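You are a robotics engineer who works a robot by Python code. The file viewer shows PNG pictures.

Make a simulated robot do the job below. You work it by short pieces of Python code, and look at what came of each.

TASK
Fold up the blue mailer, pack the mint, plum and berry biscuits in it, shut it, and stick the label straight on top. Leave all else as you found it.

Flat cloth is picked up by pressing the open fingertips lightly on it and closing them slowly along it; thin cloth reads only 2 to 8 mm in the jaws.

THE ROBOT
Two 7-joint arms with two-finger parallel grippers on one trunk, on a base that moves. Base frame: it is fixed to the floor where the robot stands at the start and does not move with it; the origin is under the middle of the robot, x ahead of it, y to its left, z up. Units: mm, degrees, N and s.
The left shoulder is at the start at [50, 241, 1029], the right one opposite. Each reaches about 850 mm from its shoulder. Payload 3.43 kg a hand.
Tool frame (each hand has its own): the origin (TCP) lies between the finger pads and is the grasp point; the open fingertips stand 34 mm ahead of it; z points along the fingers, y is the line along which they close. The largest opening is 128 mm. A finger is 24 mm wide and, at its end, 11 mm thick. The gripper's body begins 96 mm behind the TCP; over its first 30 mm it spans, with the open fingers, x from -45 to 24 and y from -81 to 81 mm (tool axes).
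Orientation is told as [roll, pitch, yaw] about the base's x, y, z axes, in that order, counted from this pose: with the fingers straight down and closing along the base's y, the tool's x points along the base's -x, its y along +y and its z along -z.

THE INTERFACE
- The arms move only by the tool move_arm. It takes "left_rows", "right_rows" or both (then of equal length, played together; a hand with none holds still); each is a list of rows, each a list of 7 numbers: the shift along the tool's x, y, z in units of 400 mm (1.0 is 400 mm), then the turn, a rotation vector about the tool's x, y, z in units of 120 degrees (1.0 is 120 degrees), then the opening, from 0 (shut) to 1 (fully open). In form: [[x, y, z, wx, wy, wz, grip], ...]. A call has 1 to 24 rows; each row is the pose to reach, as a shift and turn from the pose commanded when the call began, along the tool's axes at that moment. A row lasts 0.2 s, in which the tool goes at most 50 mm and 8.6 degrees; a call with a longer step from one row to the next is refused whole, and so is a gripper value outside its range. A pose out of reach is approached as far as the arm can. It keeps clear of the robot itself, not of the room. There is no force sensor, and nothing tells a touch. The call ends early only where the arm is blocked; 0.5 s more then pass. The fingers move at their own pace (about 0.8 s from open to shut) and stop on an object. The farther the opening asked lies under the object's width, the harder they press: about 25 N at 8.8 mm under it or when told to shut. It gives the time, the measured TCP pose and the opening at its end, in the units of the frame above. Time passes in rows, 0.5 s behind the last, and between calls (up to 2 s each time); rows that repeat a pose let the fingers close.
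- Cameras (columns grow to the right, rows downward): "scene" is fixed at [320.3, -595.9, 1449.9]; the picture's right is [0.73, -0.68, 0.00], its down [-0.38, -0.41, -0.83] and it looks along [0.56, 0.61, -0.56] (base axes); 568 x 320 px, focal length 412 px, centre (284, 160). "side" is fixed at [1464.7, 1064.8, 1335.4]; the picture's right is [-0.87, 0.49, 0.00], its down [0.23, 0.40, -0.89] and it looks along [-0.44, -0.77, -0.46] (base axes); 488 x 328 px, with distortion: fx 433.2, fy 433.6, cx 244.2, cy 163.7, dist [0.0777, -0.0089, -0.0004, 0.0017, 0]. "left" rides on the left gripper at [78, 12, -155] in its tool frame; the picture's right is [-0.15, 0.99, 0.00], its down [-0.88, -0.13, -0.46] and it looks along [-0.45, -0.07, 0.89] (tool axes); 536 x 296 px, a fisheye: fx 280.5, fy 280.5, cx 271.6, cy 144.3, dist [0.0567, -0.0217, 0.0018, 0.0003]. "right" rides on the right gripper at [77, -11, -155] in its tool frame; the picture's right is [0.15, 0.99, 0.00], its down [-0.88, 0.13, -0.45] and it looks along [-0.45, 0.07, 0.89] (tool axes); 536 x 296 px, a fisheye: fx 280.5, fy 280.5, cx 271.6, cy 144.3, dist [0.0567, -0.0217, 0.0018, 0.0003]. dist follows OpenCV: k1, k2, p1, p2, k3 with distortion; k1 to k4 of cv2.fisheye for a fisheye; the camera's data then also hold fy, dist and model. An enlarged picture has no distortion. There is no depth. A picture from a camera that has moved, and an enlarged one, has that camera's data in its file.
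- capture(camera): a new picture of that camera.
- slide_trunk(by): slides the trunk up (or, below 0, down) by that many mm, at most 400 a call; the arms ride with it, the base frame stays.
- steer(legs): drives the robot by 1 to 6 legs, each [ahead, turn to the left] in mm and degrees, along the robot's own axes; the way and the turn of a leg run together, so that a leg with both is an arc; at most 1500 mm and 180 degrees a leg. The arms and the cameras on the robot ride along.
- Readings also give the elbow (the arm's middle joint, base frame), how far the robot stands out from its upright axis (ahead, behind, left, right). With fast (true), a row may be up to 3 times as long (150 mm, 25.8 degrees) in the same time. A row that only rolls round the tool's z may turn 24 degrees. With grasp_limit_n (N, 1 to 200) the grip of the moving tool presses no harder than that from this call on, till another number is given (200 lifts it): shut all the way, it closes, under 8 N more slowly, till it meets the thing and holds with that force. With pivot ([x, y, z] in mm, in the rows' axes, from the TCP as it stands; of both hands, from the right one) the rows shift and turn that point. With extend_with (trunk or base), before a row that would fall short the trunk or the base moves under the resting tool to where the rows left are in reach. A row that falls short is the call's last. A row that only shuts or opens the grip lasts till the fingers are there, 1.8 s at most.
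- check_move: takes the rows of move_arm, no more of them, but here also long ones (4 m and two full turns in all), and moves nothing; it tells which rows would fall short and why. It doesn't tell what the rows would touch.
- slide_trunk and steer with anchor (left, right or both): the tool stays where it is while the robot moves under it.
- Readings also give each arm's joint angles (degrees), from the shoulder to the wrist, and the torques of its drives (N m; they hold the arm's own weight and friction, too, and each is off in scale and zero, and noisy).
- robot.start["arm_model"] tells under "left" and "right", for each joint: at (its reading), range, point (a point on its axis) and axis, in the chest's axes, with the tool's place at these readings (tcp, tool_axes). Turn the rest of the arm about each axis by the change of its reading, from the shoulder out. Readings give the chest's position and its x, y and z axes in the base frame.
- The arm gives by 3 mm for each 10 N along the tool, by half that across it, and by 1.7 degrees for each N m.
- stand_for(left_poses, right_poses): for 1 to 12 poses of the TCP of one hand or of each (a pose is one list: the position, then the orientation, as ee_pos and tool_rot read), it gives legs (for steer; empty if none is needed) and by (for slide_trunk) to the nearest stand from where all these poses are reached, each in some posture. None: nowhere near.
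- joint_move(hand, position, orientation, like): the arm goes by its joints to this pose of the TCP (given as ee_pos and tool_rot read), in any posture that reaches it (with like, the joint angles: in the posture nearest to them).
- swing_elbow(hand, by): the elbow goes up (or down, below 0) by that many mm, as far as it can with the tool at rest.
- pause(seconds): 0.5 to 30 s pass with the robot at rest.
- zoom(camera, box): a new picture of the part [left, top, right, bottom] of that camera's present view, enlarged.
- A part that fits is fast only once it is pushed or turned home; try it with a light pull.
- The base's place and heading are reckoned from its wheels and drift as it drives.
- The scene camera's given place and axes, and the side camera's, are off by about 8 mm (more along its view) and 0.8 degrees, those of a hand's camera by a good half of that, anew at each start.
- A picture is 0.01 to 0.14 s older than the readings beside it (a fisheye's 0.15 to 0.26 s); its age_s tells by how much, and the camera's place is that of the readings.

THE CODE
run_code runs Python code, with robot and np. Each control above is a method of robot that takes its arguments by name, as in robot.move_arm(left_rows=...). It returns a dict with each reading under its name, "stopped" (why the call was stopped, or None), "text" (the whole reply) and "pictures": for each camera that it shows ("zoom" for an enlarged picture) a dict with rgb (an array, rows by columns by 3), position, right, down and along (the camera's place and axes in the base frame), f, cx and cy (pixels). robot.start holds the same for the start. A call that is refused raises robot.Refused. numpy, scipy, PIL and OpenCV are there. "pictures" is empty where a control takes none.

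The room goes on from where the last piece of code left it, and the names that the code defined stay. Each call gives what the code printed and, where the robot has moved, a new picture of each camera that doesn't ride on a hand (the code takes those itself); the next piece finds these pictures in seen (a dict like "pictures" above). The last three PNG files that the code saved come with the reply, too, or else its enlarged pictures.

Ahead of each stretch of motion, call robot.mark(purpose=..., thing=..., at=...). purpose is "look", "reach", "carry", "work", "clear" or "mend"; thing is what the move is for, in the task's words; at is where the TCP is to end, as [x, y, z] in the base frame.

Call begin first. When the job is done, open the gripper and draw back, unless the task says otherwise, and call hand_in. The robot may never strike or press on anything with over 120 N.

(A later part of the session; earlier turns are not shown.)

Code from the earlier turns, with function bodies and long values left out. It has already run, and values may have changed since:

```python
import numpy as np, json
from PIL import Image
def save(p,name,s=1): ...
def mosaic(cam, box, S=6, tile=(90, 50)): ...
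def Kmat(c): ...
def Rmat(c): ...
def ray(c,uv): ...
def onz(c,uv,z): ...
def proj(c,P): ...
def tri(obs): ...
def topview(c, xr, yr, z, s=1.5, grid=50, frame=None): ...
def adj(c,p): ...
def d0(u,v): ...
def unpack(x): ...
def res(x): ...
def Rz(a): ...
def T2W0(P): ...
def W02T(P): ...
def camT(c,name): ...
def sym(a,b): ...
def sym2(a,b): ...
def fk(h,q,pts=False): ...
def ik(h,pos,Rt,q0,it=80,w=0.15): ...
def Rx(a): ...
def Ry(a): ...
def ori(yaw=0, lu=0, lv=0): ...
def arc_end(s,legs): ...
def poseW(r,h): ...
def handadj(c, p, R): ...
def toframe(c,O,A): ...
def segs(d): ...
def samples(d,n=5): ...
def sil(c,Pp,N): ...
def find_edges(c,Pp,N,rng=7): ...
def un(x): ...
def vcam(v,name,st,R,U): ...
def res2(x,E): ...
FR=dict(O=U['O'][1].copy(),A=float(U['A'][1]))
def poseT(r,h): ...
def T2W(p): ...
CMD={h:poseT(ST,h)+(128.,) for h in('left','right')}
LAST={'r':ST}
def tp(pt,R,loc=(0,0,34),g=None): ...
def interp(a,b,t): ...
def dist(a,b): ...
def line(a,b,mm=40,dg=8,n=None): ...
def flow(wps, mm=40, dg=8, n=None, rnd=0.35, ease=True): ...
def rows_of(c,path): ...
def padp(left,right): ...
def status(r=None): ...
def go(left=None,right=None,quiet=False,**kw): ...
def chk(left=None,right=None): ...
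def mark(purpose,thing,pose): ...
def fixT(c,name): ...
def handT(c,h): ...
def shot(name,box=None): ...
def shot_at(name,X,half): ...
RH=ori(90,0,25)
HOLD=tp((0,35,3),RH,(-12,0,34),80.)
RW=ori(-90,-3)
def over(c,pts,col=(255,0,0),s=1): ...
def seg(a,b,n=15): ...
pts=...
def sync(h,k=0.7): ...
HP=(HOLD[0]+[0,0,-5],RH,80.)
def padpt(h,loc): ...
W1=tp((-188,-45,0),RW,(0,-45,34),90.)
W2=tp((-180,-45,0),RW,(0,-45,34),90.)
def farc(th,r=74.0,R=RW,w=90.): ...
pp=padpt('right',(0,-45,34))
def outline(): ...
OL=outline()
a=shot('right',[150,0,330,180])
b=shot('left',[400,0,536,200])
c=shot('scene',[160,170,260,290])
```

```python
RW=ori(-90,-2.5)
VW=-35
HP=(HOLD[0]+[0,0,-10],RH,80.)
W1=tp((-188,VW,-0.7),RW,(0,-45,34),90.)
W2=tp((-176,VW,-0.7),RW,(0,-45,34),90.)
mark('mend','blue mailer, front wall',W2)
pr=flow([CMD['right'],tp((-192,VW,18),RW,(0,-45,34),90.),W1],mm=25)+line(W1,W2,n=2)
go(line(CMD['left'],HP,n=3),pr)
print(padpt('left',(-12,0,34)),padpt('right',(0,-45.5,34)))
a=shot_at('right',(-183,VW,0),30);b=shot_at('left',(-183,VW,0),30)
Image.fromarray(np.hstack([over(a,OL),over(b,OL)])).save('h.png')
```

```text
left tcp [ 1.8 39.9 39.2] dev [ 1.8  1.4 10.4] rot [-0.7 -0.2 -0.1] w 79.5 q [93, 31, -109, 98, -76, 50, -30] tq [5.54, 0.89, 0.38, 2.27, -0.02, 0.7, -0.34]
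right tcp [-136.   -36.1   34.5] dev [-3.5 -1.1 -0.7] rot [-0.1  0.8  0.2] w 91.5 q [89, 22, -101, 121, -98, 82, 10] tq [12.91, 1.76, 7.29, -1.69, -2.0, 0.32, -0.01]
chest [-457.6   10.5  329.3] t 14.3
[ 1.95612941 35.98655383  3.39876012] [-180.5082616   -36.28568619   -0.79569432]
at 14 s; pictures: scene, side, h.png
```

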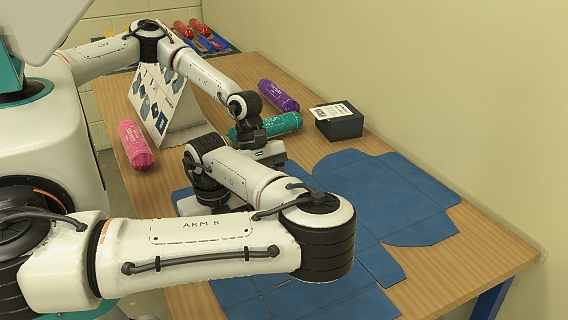

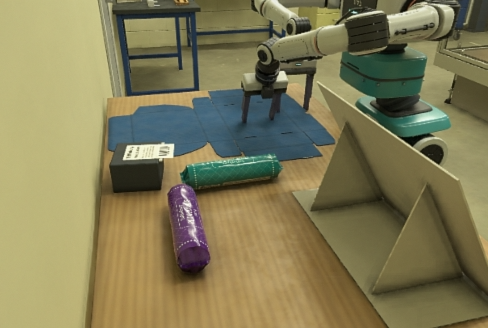

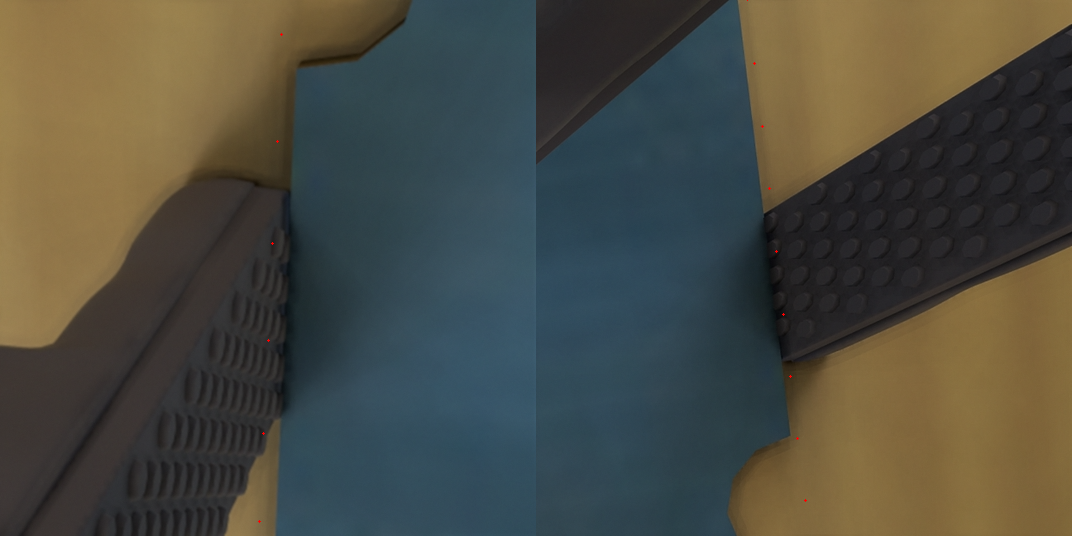

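```python
def farc(th,r=68.0,R=None,w=90.,v=VW):
    t=np.radians(th);return tp((-105.9-r*np.cos(t),v,-0.7+r*np.sin(t)),RW if R is None else R,(0,-w/2,34),w)
HP=(HOLD[0]+[0,0,-15],RH,80.)
mark('work','blue mailer, front wall',farc(100))
go([HP],[farc(0,68.5),farc(4,67.5),farc(11,67.5),farc(18,67.5)])
pp=padpt('right',(0,-45.5,34));print(pp,np.hypot(pp[0]+105.9,pp[2]-1.5))
a=shot_at('right',pp,40);b=shot_at('left',pp,40);c=shot('side',[240,80,360,180])
Image.fromarray(np.hstack([over(a,OL),over(b,OL)])).save('h.png');save(c,'s.png',2)
```

```text
left tcp [ 3.4 38.9 38. ] dev [ 3.4  0.4 14.2] rot [-1.1 -0.2  0.1] w 79.5 q [93, 31, -108, 98, -76, 50, -30] tq [3.22, 0.37, -1.48, 2.11, -0.59, 1.04, -0.46]
right tcp [-132.   -36.2   54.1] dev [-5.3 -1.2 -2. ] rot [-0.4  0.9  0.3] w 92.0 q [90, 23, -98, 121, -95, 83, 8] tq [14.94, 1.72, 9.07, -2.62, -2.63, 0.07, 0.14]
chest [-458.1   10.4  329.3] t 15.5
[-176.49086157  -36.70334835   18.88278193] 72.69959315007613
at 16 s; pictures: scene, side, h.png, s.png
```

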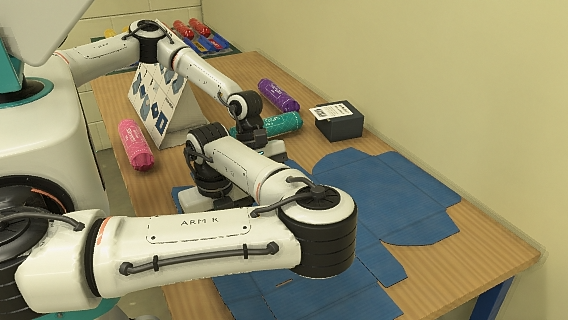

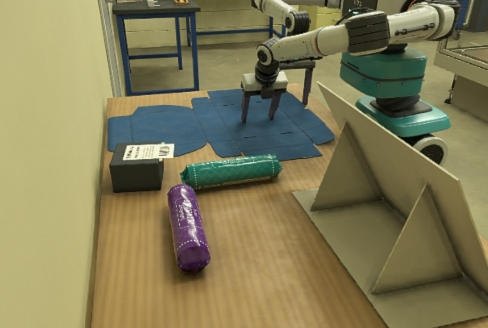

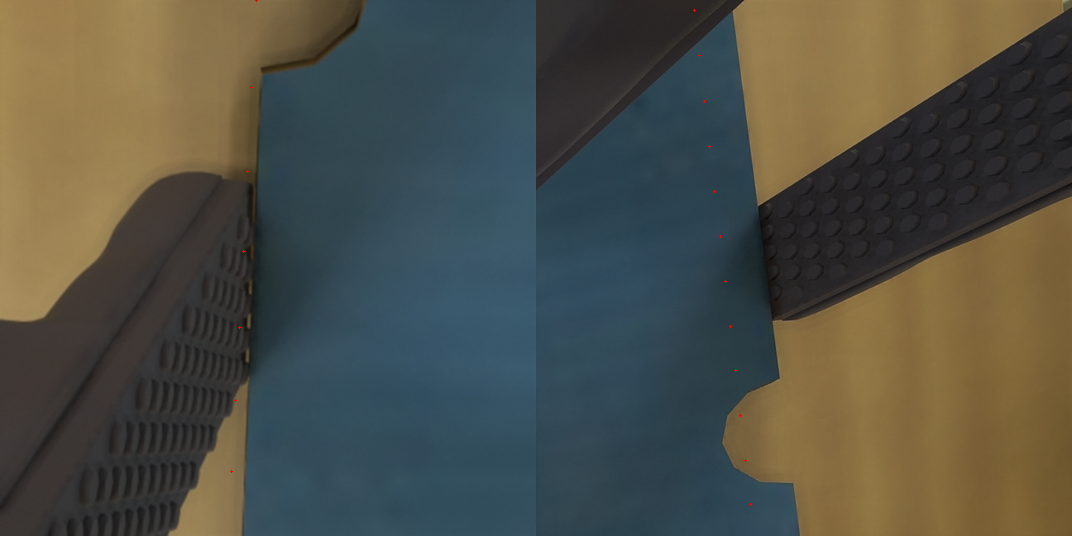

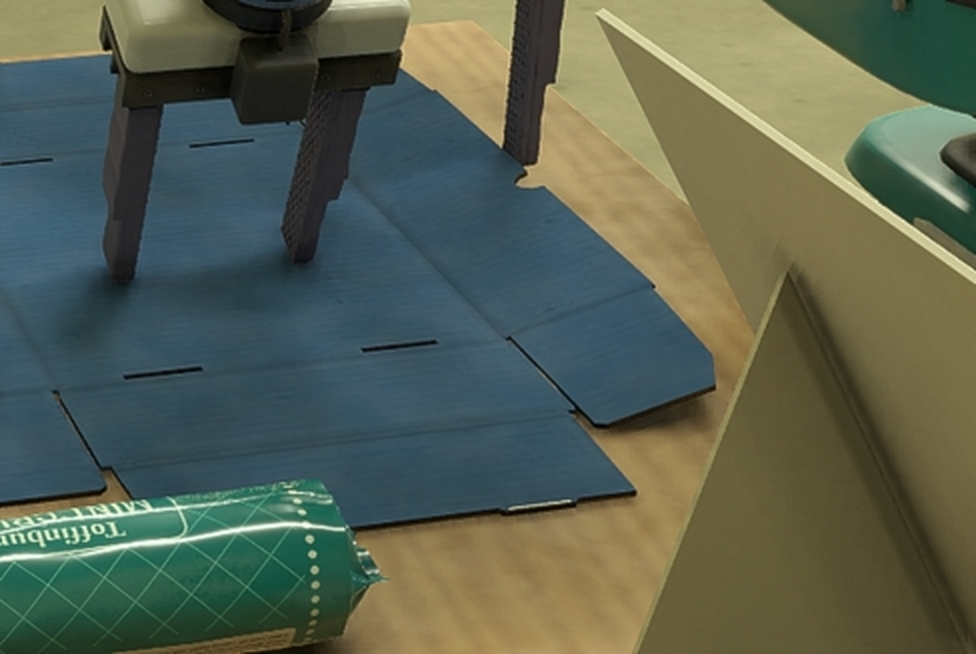

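```python
go(None,[farc(t,np.interp(t,[18,90,110],[67.5,71,71])) for t in(26,36,47,58,69,80,91,100,104)])
pp=padpt('right',(0,-45.5,34));print(pp,np.hypot(pp[0]+105.9,pp[2]-1.5))
a=shot('right');b=shot('left');c=shot('side',[200,50,360,180])
Image.fromarray(np.vstack([over(a,None,s=2),over(b,None,s=2)])).save('h.png');save(c,'s.png',2)
```

```text
left tcp [ 3.8 38.8 38. ] dev [ 3.8  0.3 14.2] rot [-1.1 -0.2  0.3] w 79.4 q [93, 31, -109, 98, -76, 49, -30] tq [2.85, 0.59, -2.26, 2.85, -0.61, 1.2, -0.43]
right tcp [-46.9 -34.  104.5] dev [-1.6  1.   0.4] rot [0.2 0.5 0.1] w 90.9 q [96, 22, -94, 105, -87, 86, -8] tq [12.42, 0.81, 6.43, -1.61, -1.26, -0.04, 0.09]
chest [-457.8   10.5  329.7] t 17.8
[-91.13957535 -33.9873521   68.97210268] 69.06775496309739
at 18 s; pictures: scene, side, h.png, s.png
```

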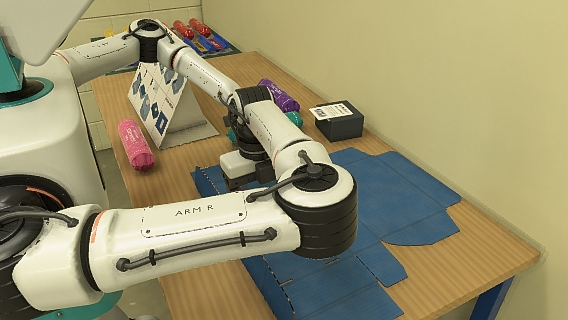

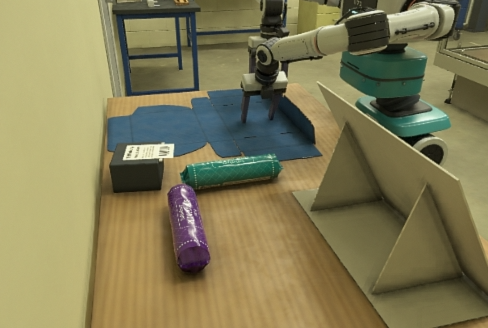

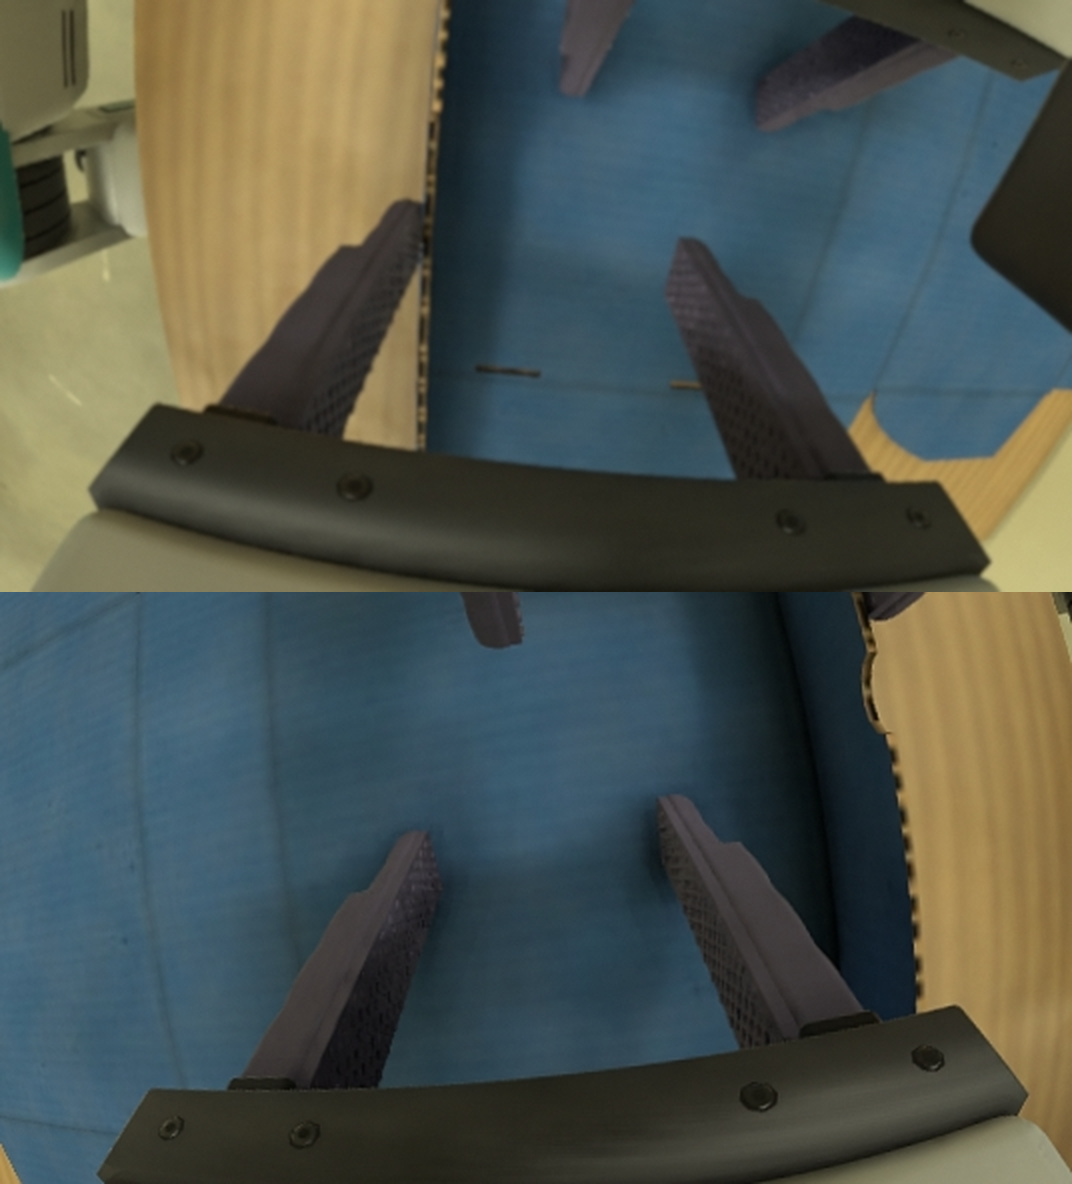

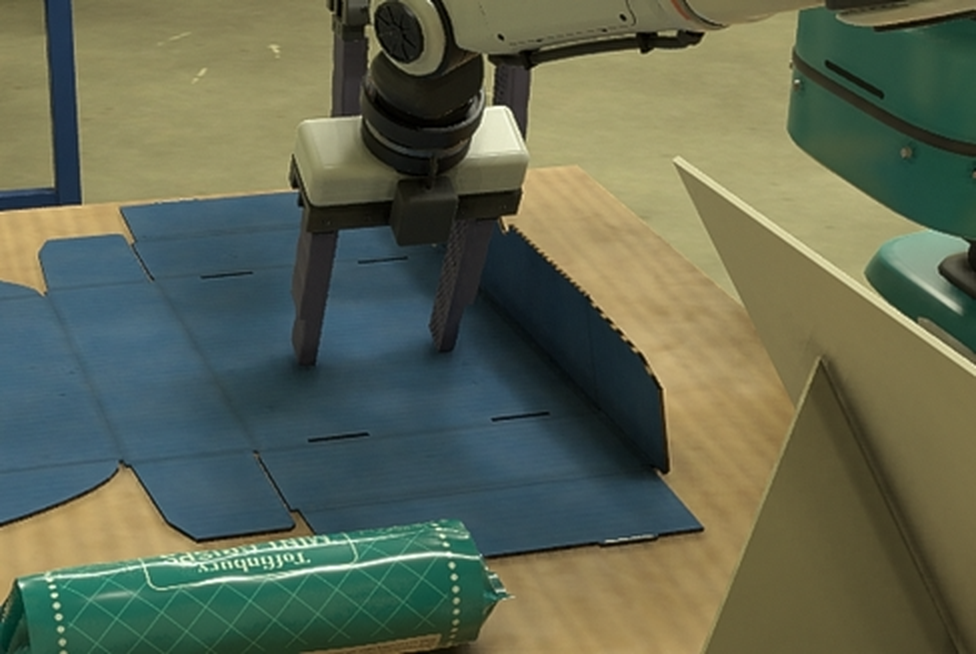

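```python
A1=tp((-125,VW-5,62),RW,(0,-45,34),90.);A2=tp((-150,-85,50),RW,(0,-45,34),90.)
mark('clear','blue mailer, front wall',A2)
go(None,flow([CMD['right'],A1,A2],mm=20))
a=shot('right');b=shot('left');c=shot('side',[200,50,360,180])
def wall(th,du=3.0):
    t=np.radians(th);return seg((-105.9+du-77*np.cos(t),-143,1.5+77*np.sin(t)),(-105.9+du-77*np.cos(t),143,1.5+77*np.sin(t)),30)
W=np.vstack([wall(t) for t in(60,70,80,90)]+[seg((-102.9,-143,3),(-102.9,143,3))])
Image.fromarray(np.vstack([over(a,W,s=2),over(b,W,s=2)])).save('h.png');Image.fromarray(over(c,W,s=2)).save('s.png')
```

```text
left tcp [ 3.8 38.8 38. ] dev [ 3.8  0.3 14.2] rot [-1.1 -0.2  0.3] w 79.4 q [93, 31, -109, 98, -76, 49, -30] tq [3.51, 1.22, -1.67, 2.49, -0.74, 1.15, -0.45]
right tcp [-108.   -86.1   87.4] dev [-1.5 -1.1  1.5] rot [-0.1 -0.   0. ] w 90.2 q [94, 33, -96, 123, -91, 85, 0] tq [10.85, -0.42, 6.83, -1.0, -0.55, -0.02, 0.01]
chest [-457.6   10.4  329.8] t 20.1
at 20 s; pictures: scene, side, h.png, s.png
```

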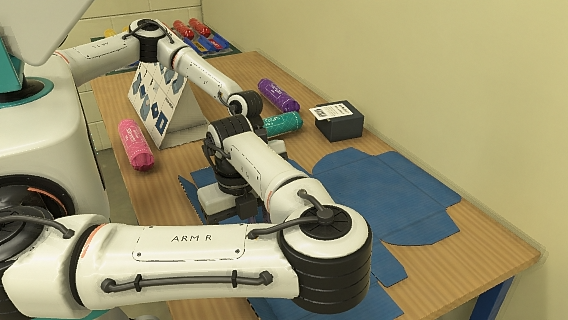

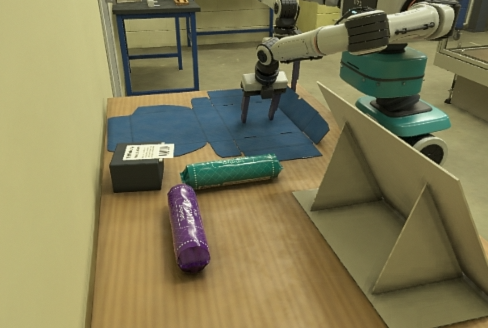

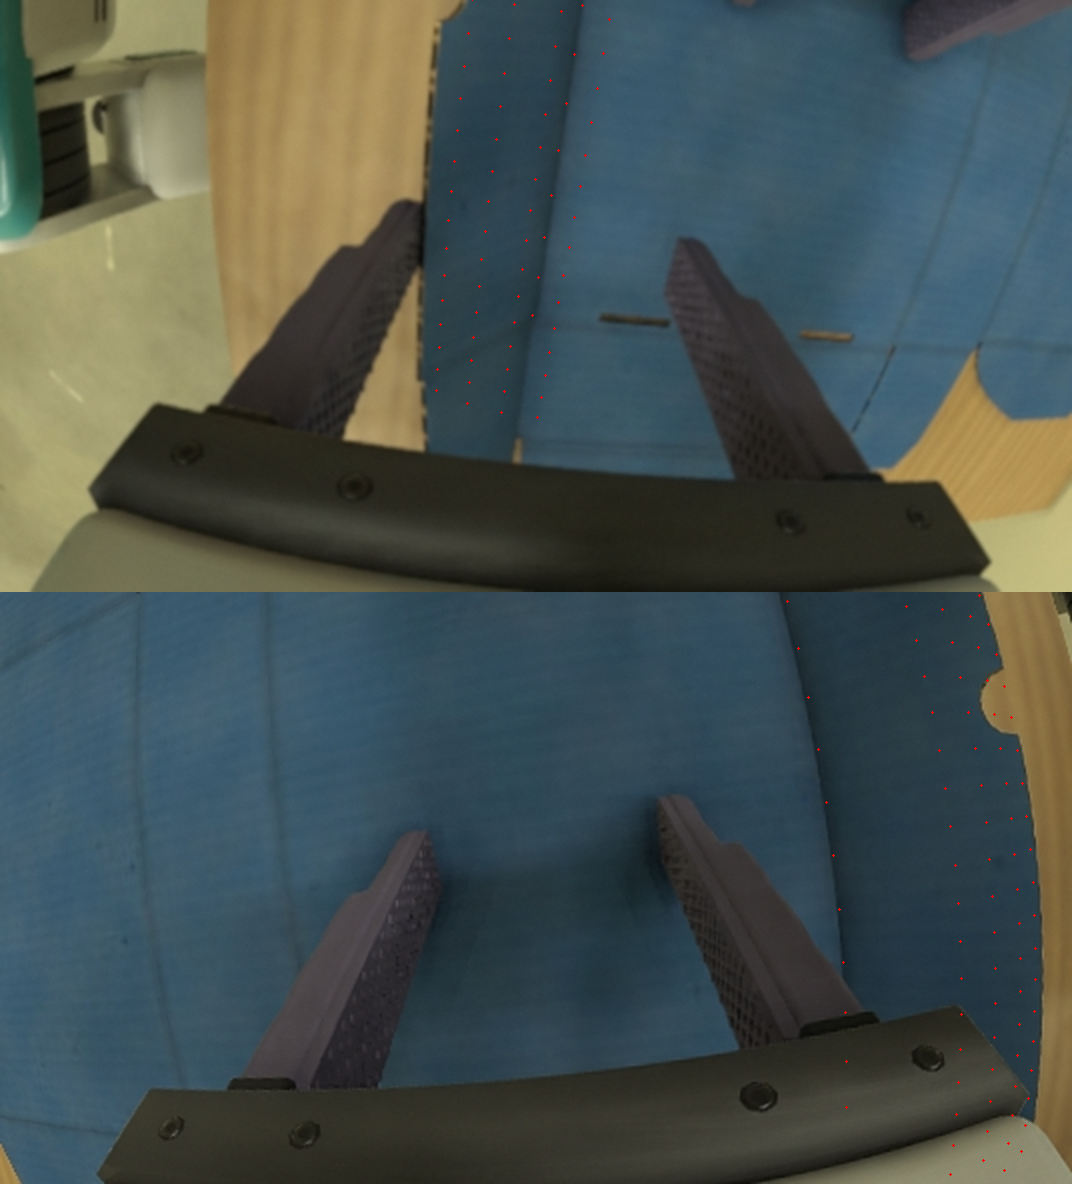

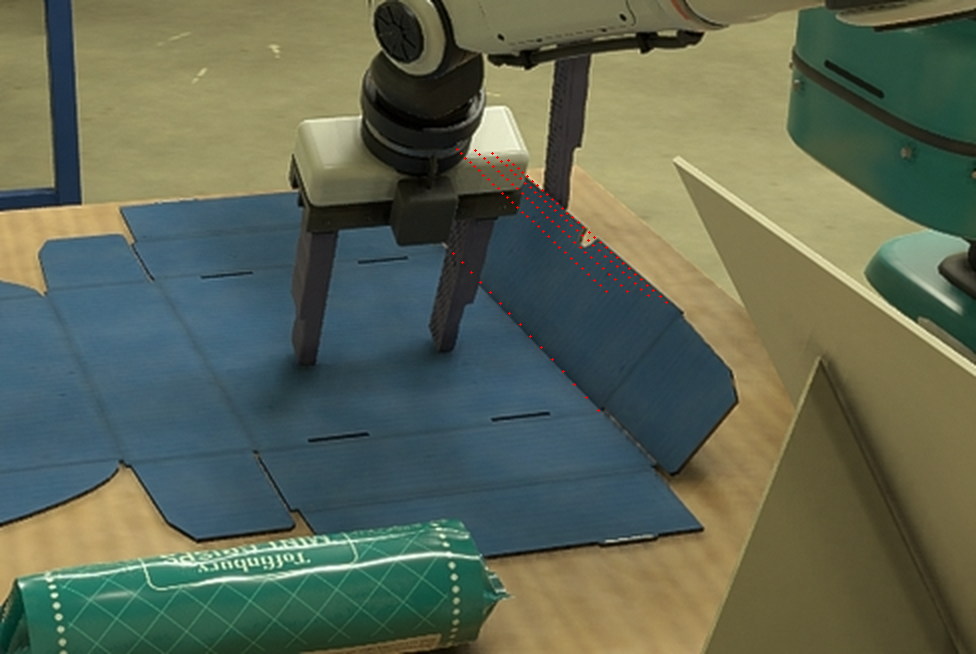

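```python
A3=tp((-184,-90,22),RW,(0,-45,34),90.)
mark('clear','blue mailer, front wall',A3)
go(None,flow([CMD['right'],tp((-168,-88,42),RW,(0,-45,34),90.),A3],mm=15))
a=shot('right');b=shot('left');c=shot('side',[200,50,360,180])
W=np.vstack([wall(t) for t in(0,20,30,40,50)]+[seg((-102.9,-143,3),(-102.9,143,3))])
Image.fromarray(np.vstack([over(a,W,s=2),over(b,W,s=2)])).save('h.png');Image.fromarray(over(c,W,s=2)).save('s.png')
```

```text
left tcp [ 3.8 38.8 38. ] dev [ 3.8  0.3 14.2] rot [-1.1 -0.2  0.3] w 79.4 q [93, 31, -109, 98, -76, 49, -30] tq [3.37, 0.76, -2.08, 2.54, -0.73, 1.07, -0.45]
right tcp [-140.7  -89.    57.6] dev [-0.1  1.  -0.3] rot [-0.1 -0.2 -0.1] w 89.8 q [91, 34, -99, 130, -98, 83, 6] tq [10.38, -0.84, 6.53, 0.74, 0.09, 0.01, 0.09]
chest [-457.5   10.4  329.8] t 21.6
at 22 s; pictures: scene, side, h.png, s.png
```

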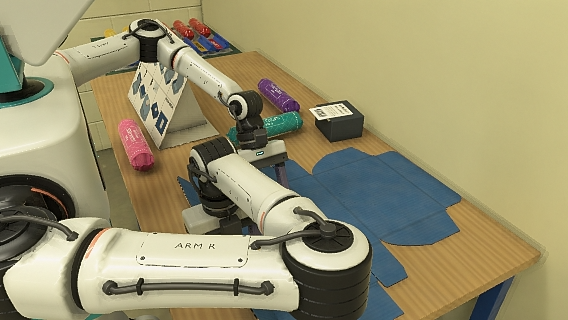

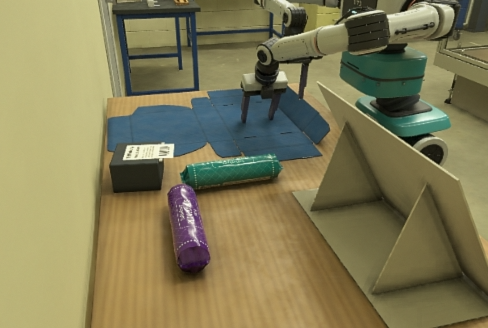

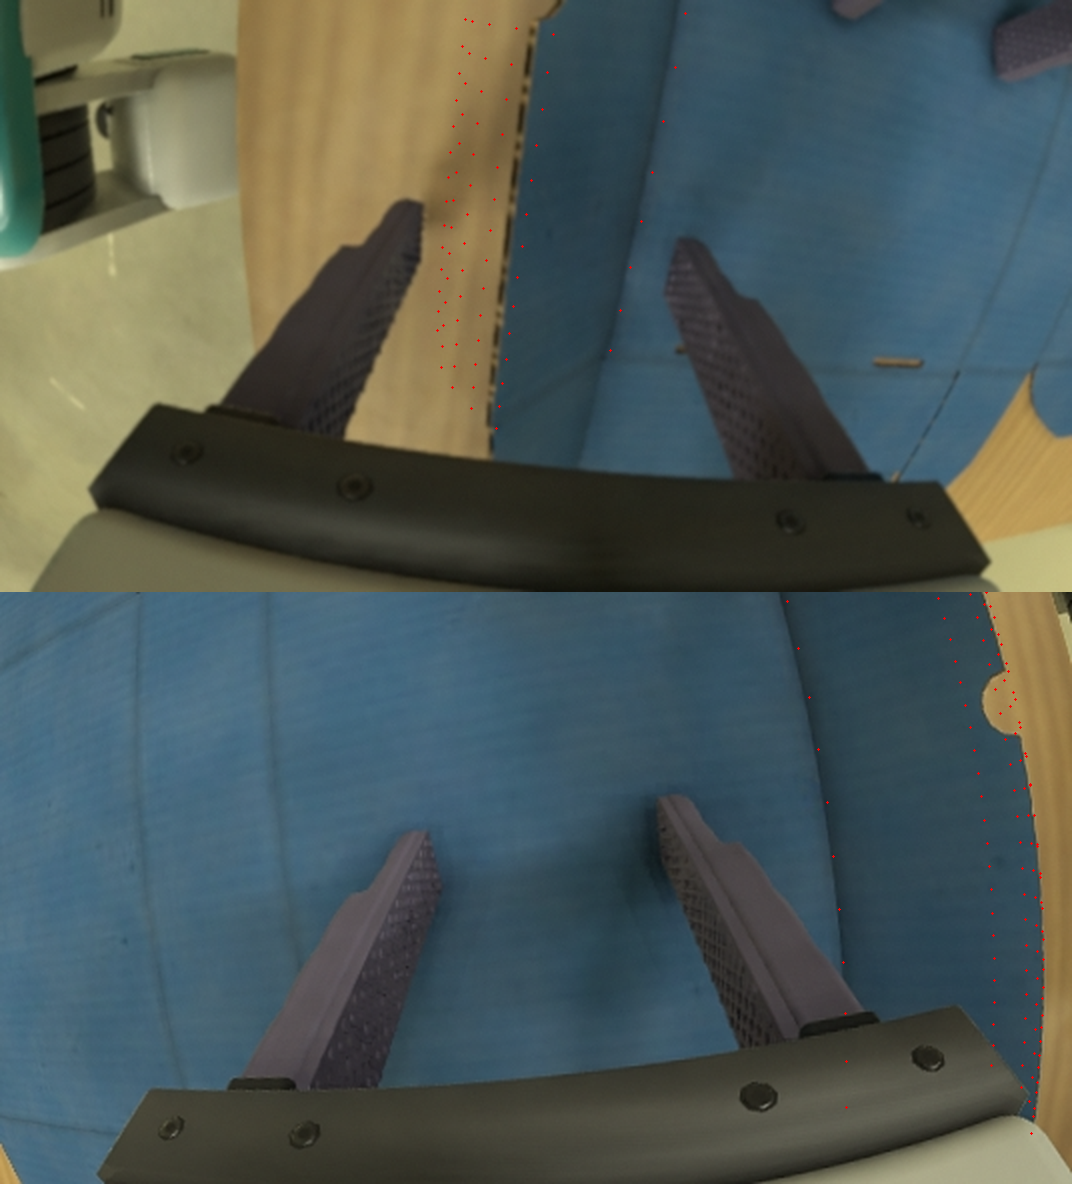

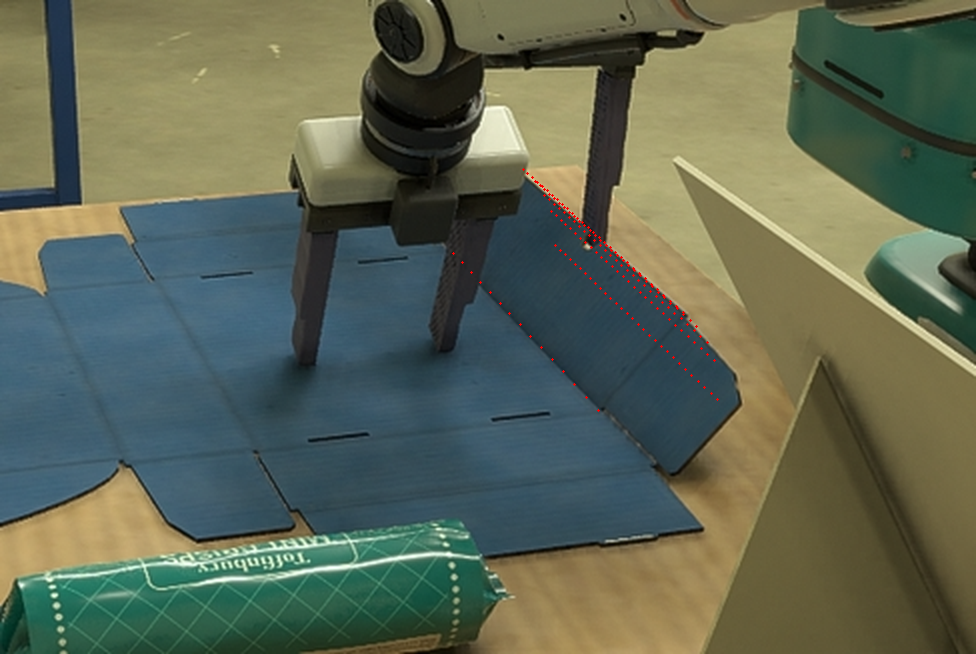

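```python
def rel(p,d,g=None): return (p[0]+np.array(d,float),p[1],p[2] if g is None else g)
H2=rel(HOLD,(28,0,-15))
mark('reach','blue mailer, floor',H2)
go([rel(HOLD,(2,0,-4)),rel(HOLD,(4,0,5)),rel(HOLD,(16,0,8)),rel(HOLD,(28,0,5)),rel(HOLD,(28,0,-6)),H2],None)
a=shot('right')
W=np.vstack([wall(47),seg((-102.9,-143,3),(-102.9,143,3)),seg((108.9,-143,3),(108.9,143,3)),seg((-100,-146.6,3),(100,-146.6,3))])
Image.fromarray(over(a,W,s=2)).save('h.png')
def fpush(th,r=66.,v=-95,lv=0,lu=-2.5,w=90.,u0=-103):
    t=np.radians(th);R=ori(-90,lu,lv)
    # pad corner on the wall's outer face
    pt=np.array([u0-r*np.cos(t)-1.5*np.sin(t),v,1.5+r*np.sin(t)-1.5*np.cos(t)])
    return tp(pt,R,(-12*min(1,abs(lv)/3),-w/2,34),w)
pr=[fpush(t,lv=np.interp(t,[40,110],[0,-16]),v=np.interp(t,[40,55],[-93,-102])) for t in(40,54,68,82,96,110,122,133,142,147)]
chk(None,pr)
```

```text
left tcp [28.2 39.1 39.1] dev [ 0.2  0.6 15.3] rot [-0.8 -0.2 -0.3] w 80.4 q [92, 29, -107, 91, -73, 52, -36] tq [3.97, 1.65, -1.03, -0.37, -1.2, 0.34, -0.32]
right tcp [-141.   -88.7   58. ] dev [-0.5  1.3  0.1] rot [-0.1 -0.2  0. ] w 89.8 q [91, 34, -99, 130, -98, 83, 6] tq [9.79, -0.87, 5.99, 0.25, -0.06, -0.15, 0.01]
chest [-458.1   11.2  331.5] t 23.0
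10 rows: every row is in reach
at 23 s; pictures: scene, side, h.png
```

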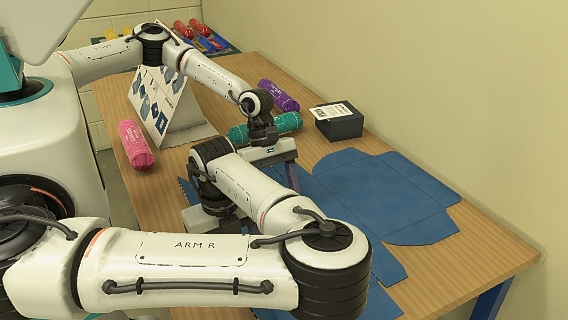

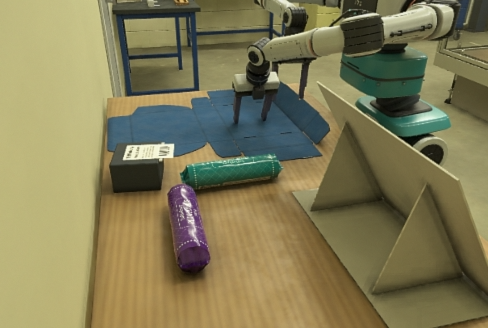

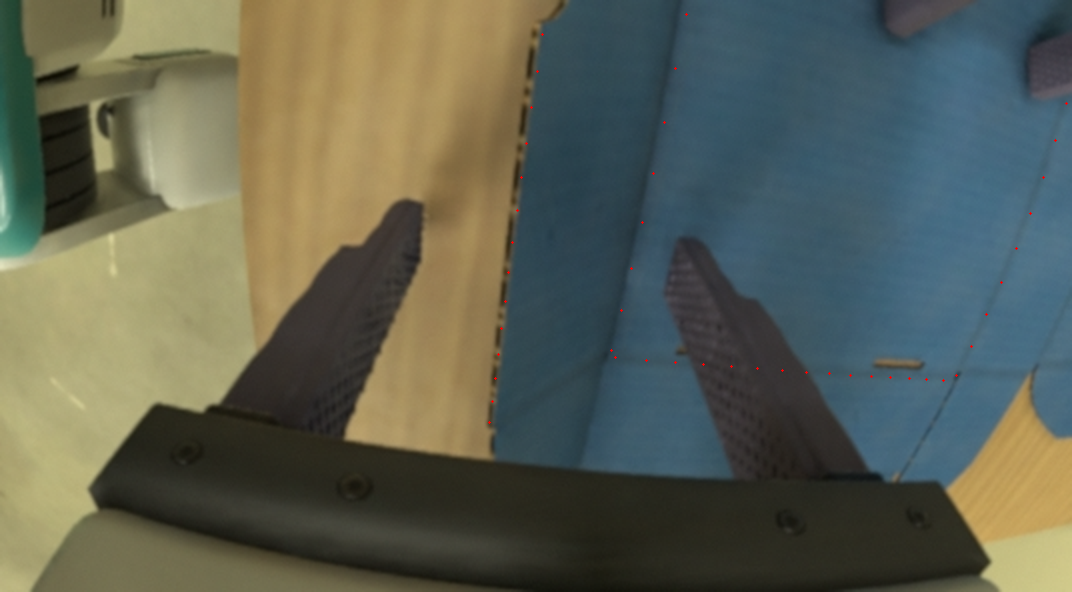

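```python
mark('work','blue mailer, front wall',pr[-1])
go(None,pr)
c1=shot('side',[200,50,360,180])
back=[fpush(t,lv=-16,v=-102,r=r_) for t,r_ in((135,66),(118,66),(101,66),(86,66),(76,66))]
mark('clear','blue mailer, front wall',back[-1])
go(None,back)
a=shot('right');c=shot('side',[200,50,360,180])
W=np.vstack([wall(t) for t in(70,80,90,100)]+[seg((-102.9,-143,3),(-102.9,143,3))])
Image.fromarray(over(a,W,s=2)).save('h.png');Image.fromarray(np.vstack([over(c1,np.vstack([wall(140),wall(150)]),s=1.6),over(c,W,s=1.6)])).save('s.png')
```

```text
left tcp [28.6 38.9 39.1] dev [ 0.6  0.4 15.3] rot [-0.9 -0.2 -0.2] w 80.4 q [91, 29, -107, 90, -73, 52, -36] tq [3.99, 1.9, -1.9, 1.69, -1.05, 0.55, -0.24]
right tcp [ -6.5 -99.2  81.2] dev [-1.4  0.6  4.6] rot [0.  1.  0.1] w 91.5 q [87, 42, -91, 105, -86, 73, -28] tq [10.92, -0.22, 6.11, -1.77, -1.82, -0.95, -0.08]
chest [-457.8   12.1  330.6] t 25.5
left tcp [28.6 38.9 39.1] dev [ 0.6  0.4 15.3] rot [-0.9 -0.2 -0.2] w 80.4 q [92, 29, -107, 91, -73, 52, -36] tq [3.89, 1.04, -1.49, 0.59, -1.18, 0.4, -0.29]
right tcp [ -76.6 -102.3  102.3] dev [ 0.5 -2.4 -0.8] rot [-0.1 -0.2 -0.1] w 90.0 q [91, 48, -91, 123, -88, 73, -16] tq [10.16, -0.97, 7.12, -0.4, 0.16, -0.32, -0.01]
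chest [-459.1   11.3  328.2] t 27.0
at 27 s; pictures: scene, side, h.png, s.png
```

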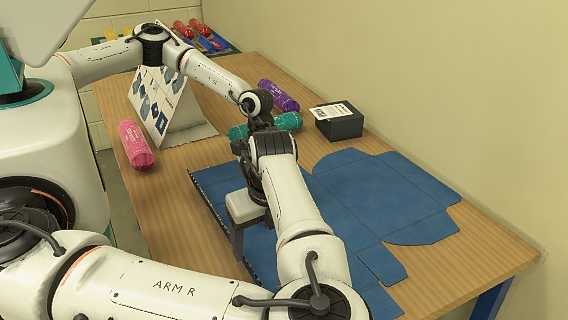

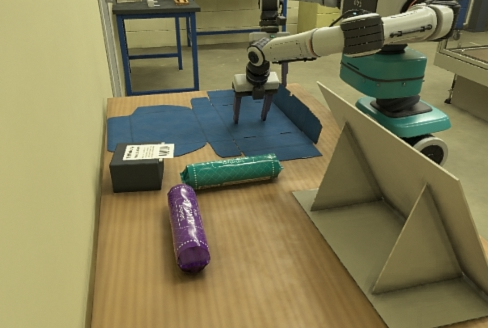

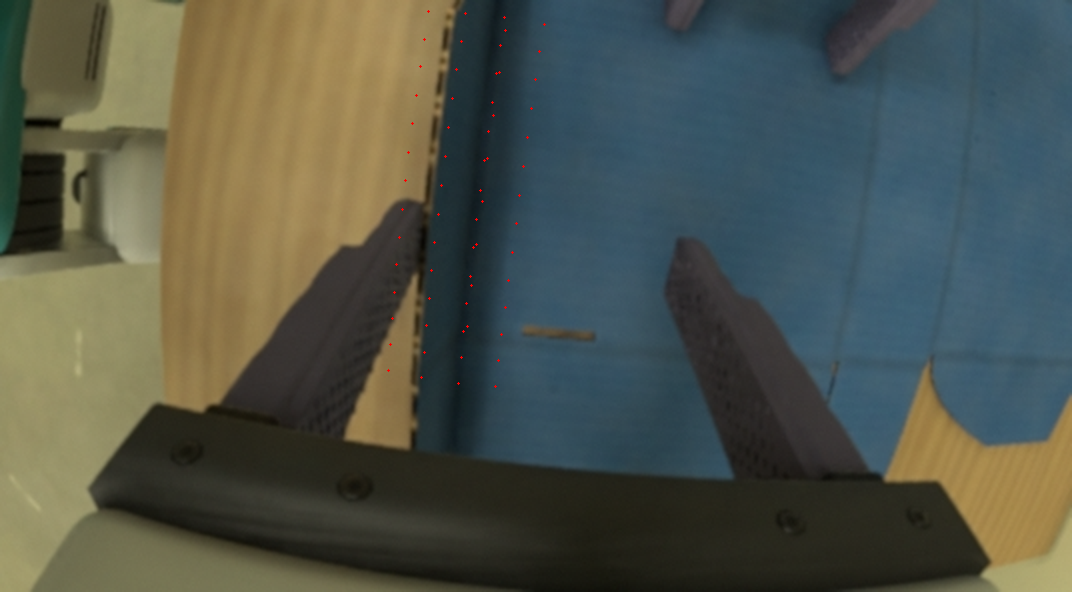

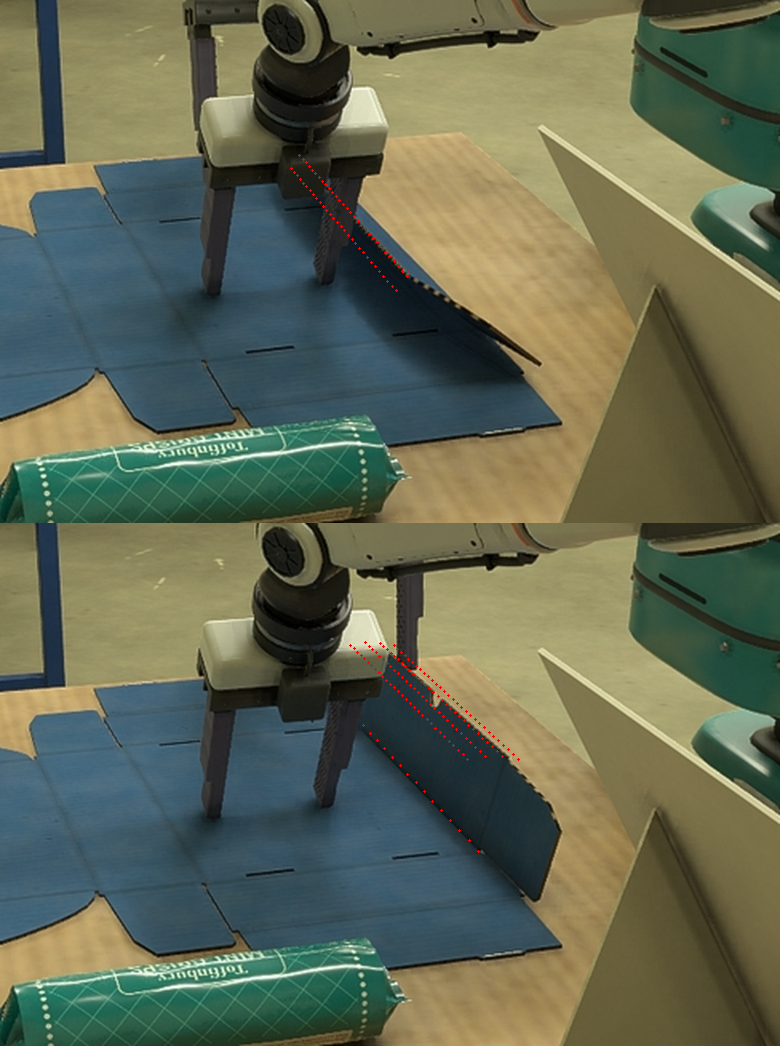

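```python
pr=[fpush(t,lv=-16,v=-102) for t in(92,112,130,145,157,164)]
mark('work','blue mailer, front wall',pr[-1])
go(None,pr)
c1=shot('side',[200,50,360,180]);print(padpt('right',(-12,-45,34)))
back=[fpush(t,lv=-16,v=-102,r=r_) for t,r_ in((150,66),(130,66),(110,66),(92,67),(78,72),(72,88))]
mark('clear','blue mailer, front wall',back[-1])
go(None,back)
a=shot('right');c=shot('side',[200,50,360,180])
W=np.vstack([wall(t) for t in(70,80,90,100)]+[seg((-102.9,-143,3),(-102.9,143,3))])
Image.fromarray(over(a,W,s=2)).save('h.png');Image.fromarray(np.vstack([over(c1,np.vstack([wall(150),wall(160)]),s=1.6),over(c,W,s=1.6)])).save('s.png')
```

```text
left tcp [28.6 38.9 39.1] dev [ 0.6  0.4 15.3] rot [-1.  -0.3 -0.1] w 80.4 q [92, 29, -107, 90, -73, 52, -36] tq [4.68, 1.69, -1.11, 2.05, -0.87, 0.84, -0.26]
right tcp [  1.1 -96.5  72.7] dev [-2.3  3.4 13.7] rot [0.3 2.3 0.2] w 91.5 q [86, 40, -91, 102, -85, 73, -30] tq [5.36, 0.12, 0.07, -2.66, -3.52, -0.66, -0.32]
chest [-459.9   12.9  328.1] t 28.7
[-43.72767202 -98.56765565  36.58715403]
left tcp [28.6 38.9 39.1] dev [ 0.6  0.4 15.3] rot [-0.9 -0.1 -0.1] w 80.4 q [92, 29, -107, 91, -73, 52, -36] tq [3.89, 1.58, -1.64, 0.21, -1.17, 0.43, -0.32]
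right tcp [-86.4 -98.5 122.2] dev [ 1.8  1.4 -0.4] rot [-0.1 -0.2 -0.1] w 89.9 q [92, 49, -89, 125, -86, 76, -14] tq [9.76, -0.99, 6.74, -0.42, 0.2, -0.27, -0.01]
chest [-457.6   11.3  330.3] t 30.5
at 30 s; pictures: scene, side, h.png, s.png
```

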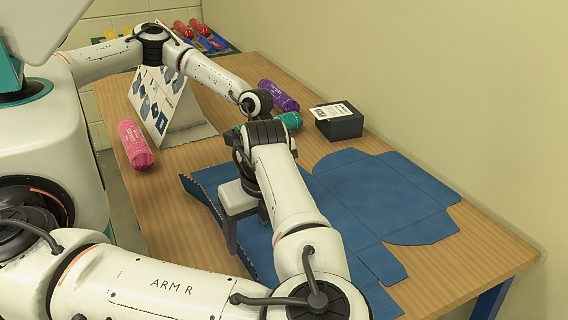

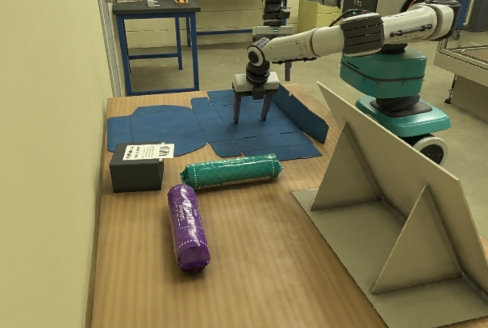

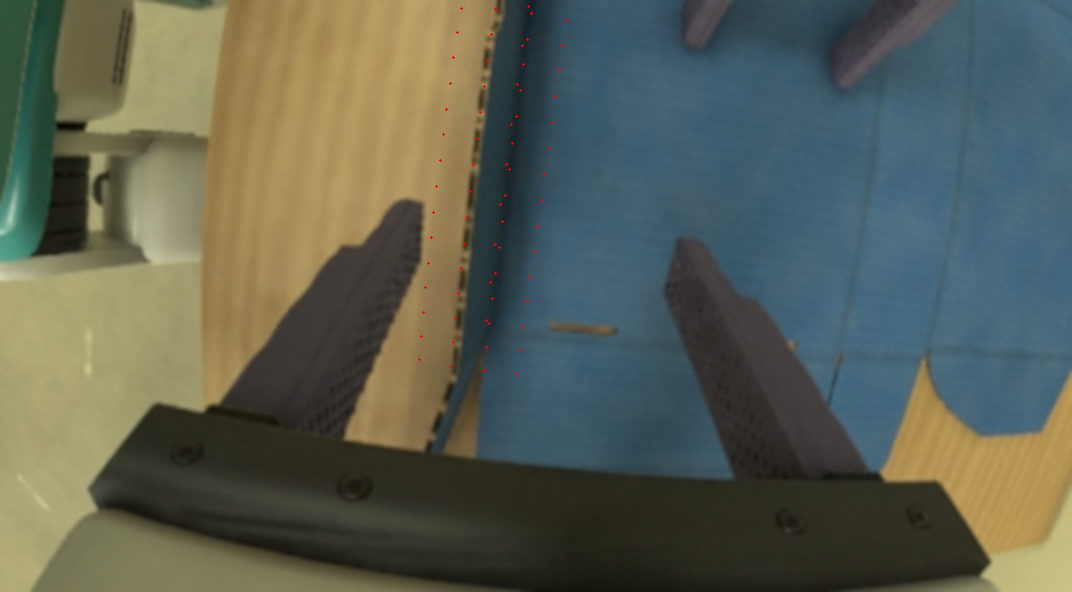

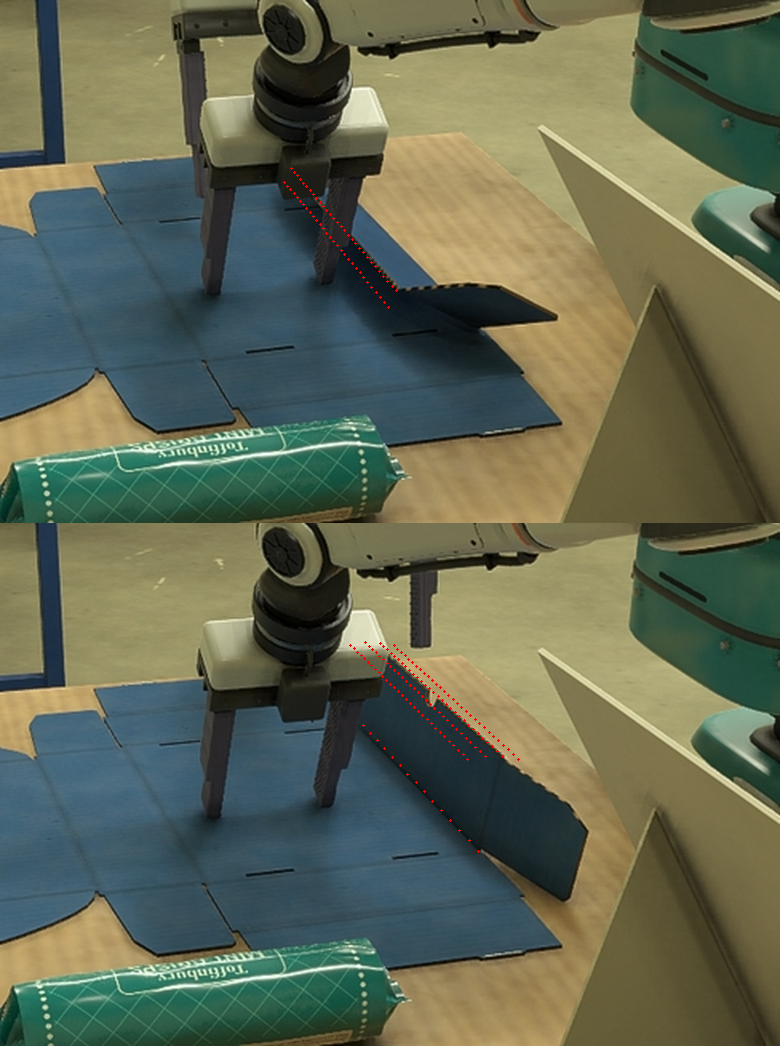

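```python
RP=ori(90,-6,25)
PIN=tp((-109,28,38),RP,(0,0,34),44.)
pl=[rel(HOLD,(28,0,-3))]+flow([rel(HOLD,(28,0,-3)),rel(HOLD,(15,10,95),70.),rel(PIN,(-6,22,70)),PIN],mm=40)
RI=Rz(10)@ori(0,0,-50)
WAIT=tp((150,-275,125),RI,(0,0,34),0.)
pr=flow([CMD['right'],tp((-70,-150,150),ori(-65,0,-22),(0,0,34),60.),tp((70,-250,150),ori(-15,-3,-42),(0,0,34),15.),WAIT],mm=42)
print(len(pl),len(pr));chk(pl,pr)
INS=tp((158,-168,13),RI,(0,0,34),0.)
chk(None,pr+line(WAIT,INS,n=4))
def q_at(h,pose,q0=None):
    r=LAST['r'];cp=(np.array(r['chest position'])-FR['O'])@Rz(FR['A']);Rc=Rz(FR['A']).T@np.array(r['chest axes']).T
    q,e,m=ik(h,(pose[0]-cp)@Rc,Rc.T@pose[1],r[h+'_joint angles'] if q0 is None else q0);return q.round(0),round(e,1),round(m)
print(q_at('right',INS),q_at('left',rel(PIN,(-50,-30,35))))
```

```text
10 14
14 rows: right hand would fall short: row 13, 14 (row 13: joint 7 at its end (1 is at the shoulder); short by 31.0 mm and 8.0 degrees; no clear posture reaches the last pose from here; it does with the base 100.0 mm ahead and 0.0 to the left; it does with the tool turned by [-2.0, -19.0, -23.0] degrees about the base axes; with extend_with the robot looks for a place from which the rows are in reach)
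18 rows: right hand would fall short: row 13, 14, 15, 16, 17, 18 (row 13: joint 7 at its end (1 is at the shoulder); short by 31.0 mm and 8.0 degrees; no clear posture reaches the last pose from here; it does with the base 100.0 mm ahead and 0.0 to the left; it does with the tool turned by [-2.0, -19.0, -23.0] degrees about the base axes; with extend_with the robot looks for a place from which the rows are in reach)
(array([  76.,   14.,  -61.,    3.,  -70.,   97., -172.]), np.float64(185.1), 0) (array([  90.,   34.,  -93.,  137., -104.,   65.,   14.]), np.float64(0.0), 7)
at 30 s; pictures: scene, side
```

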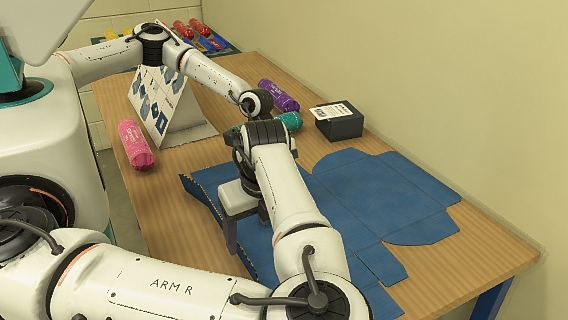

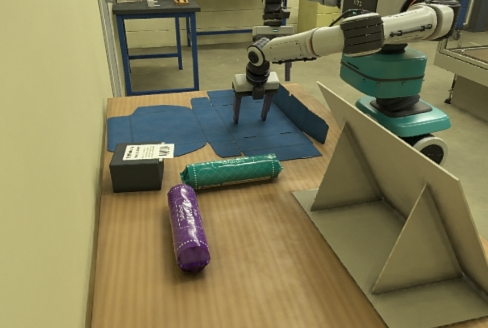

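```python
RI=Rz(15)@ori(-90,0,-53)
WAIT=tp((135,-265,120),RI,(0,0,34),0.)
pr=flow([CMD['right'],tp((-70,-150,150),ori(-90,-3,-28),(0,0,34),60.),WAIT],mm=42)
INS=tp((158,-168,14),RI,(0,0,34),0.)
print(q_at('right',INS),q_at('right',WAIT))
chk(pl,pr+line(WAIT,INS,n=4))
```

```text
(array([  76.,   14.,  -77.,    3.,  -53.,  101., -117.]), np.float64(50.0), 1) (array([  85.,   26.,  -78.,    7.,  -54.,  111., -115.]), np.float64(41.5), 4)
13 rows: right hand would fall short: row 8, 9, 10, 11, 12, 13 (row 8: the arm is stretched; short by 13.0 mm and 1.0 degrees; no clear posture reaches the last pose from here; it does with the base 100.0 mm ahead and 0.0 to the left; it does with the tool turned by [0.0, -18.0, -24.0] degrees about the base axes; with extend_with the robot looks for a place from which the rows are in reach)
at 30 s; pictures: scene, side
```

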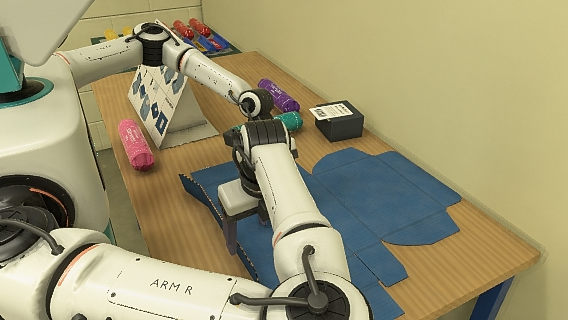

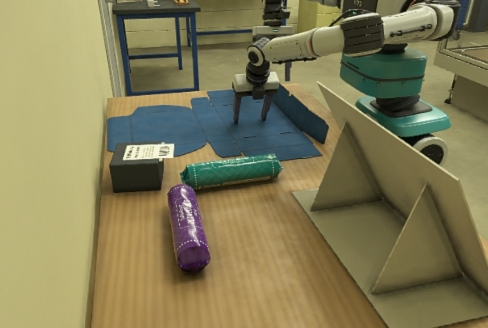

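```python
RI=Rz(-13)@ori(-90,0,-53)
WAIT=tp((135,-265,120),RI,(0,0,34),0.)
pr=flow([CMD['right'],tp((-70,-150,150),ori(-90,-3,-28),(0,0,34),60.),WAIT],mm=42)
INS=tp((158,-168,14),RI,(0,0,34),0.)
print(q_at('right',INS),q_at('right',WAIT))
chk(pl,pr+line(WAIT,INS,n=4))
```

```text
(array([ 64.,  41., -71.,  55., -53.,  65., -82.]), np.float64(0.0), 50) (array([ 76.,  54., -74.,  57., -47.,  77., -81.]), np.float64(0.0), 38)
13 rows: every row is in reach
at 30 s; pictures: scene, side
```

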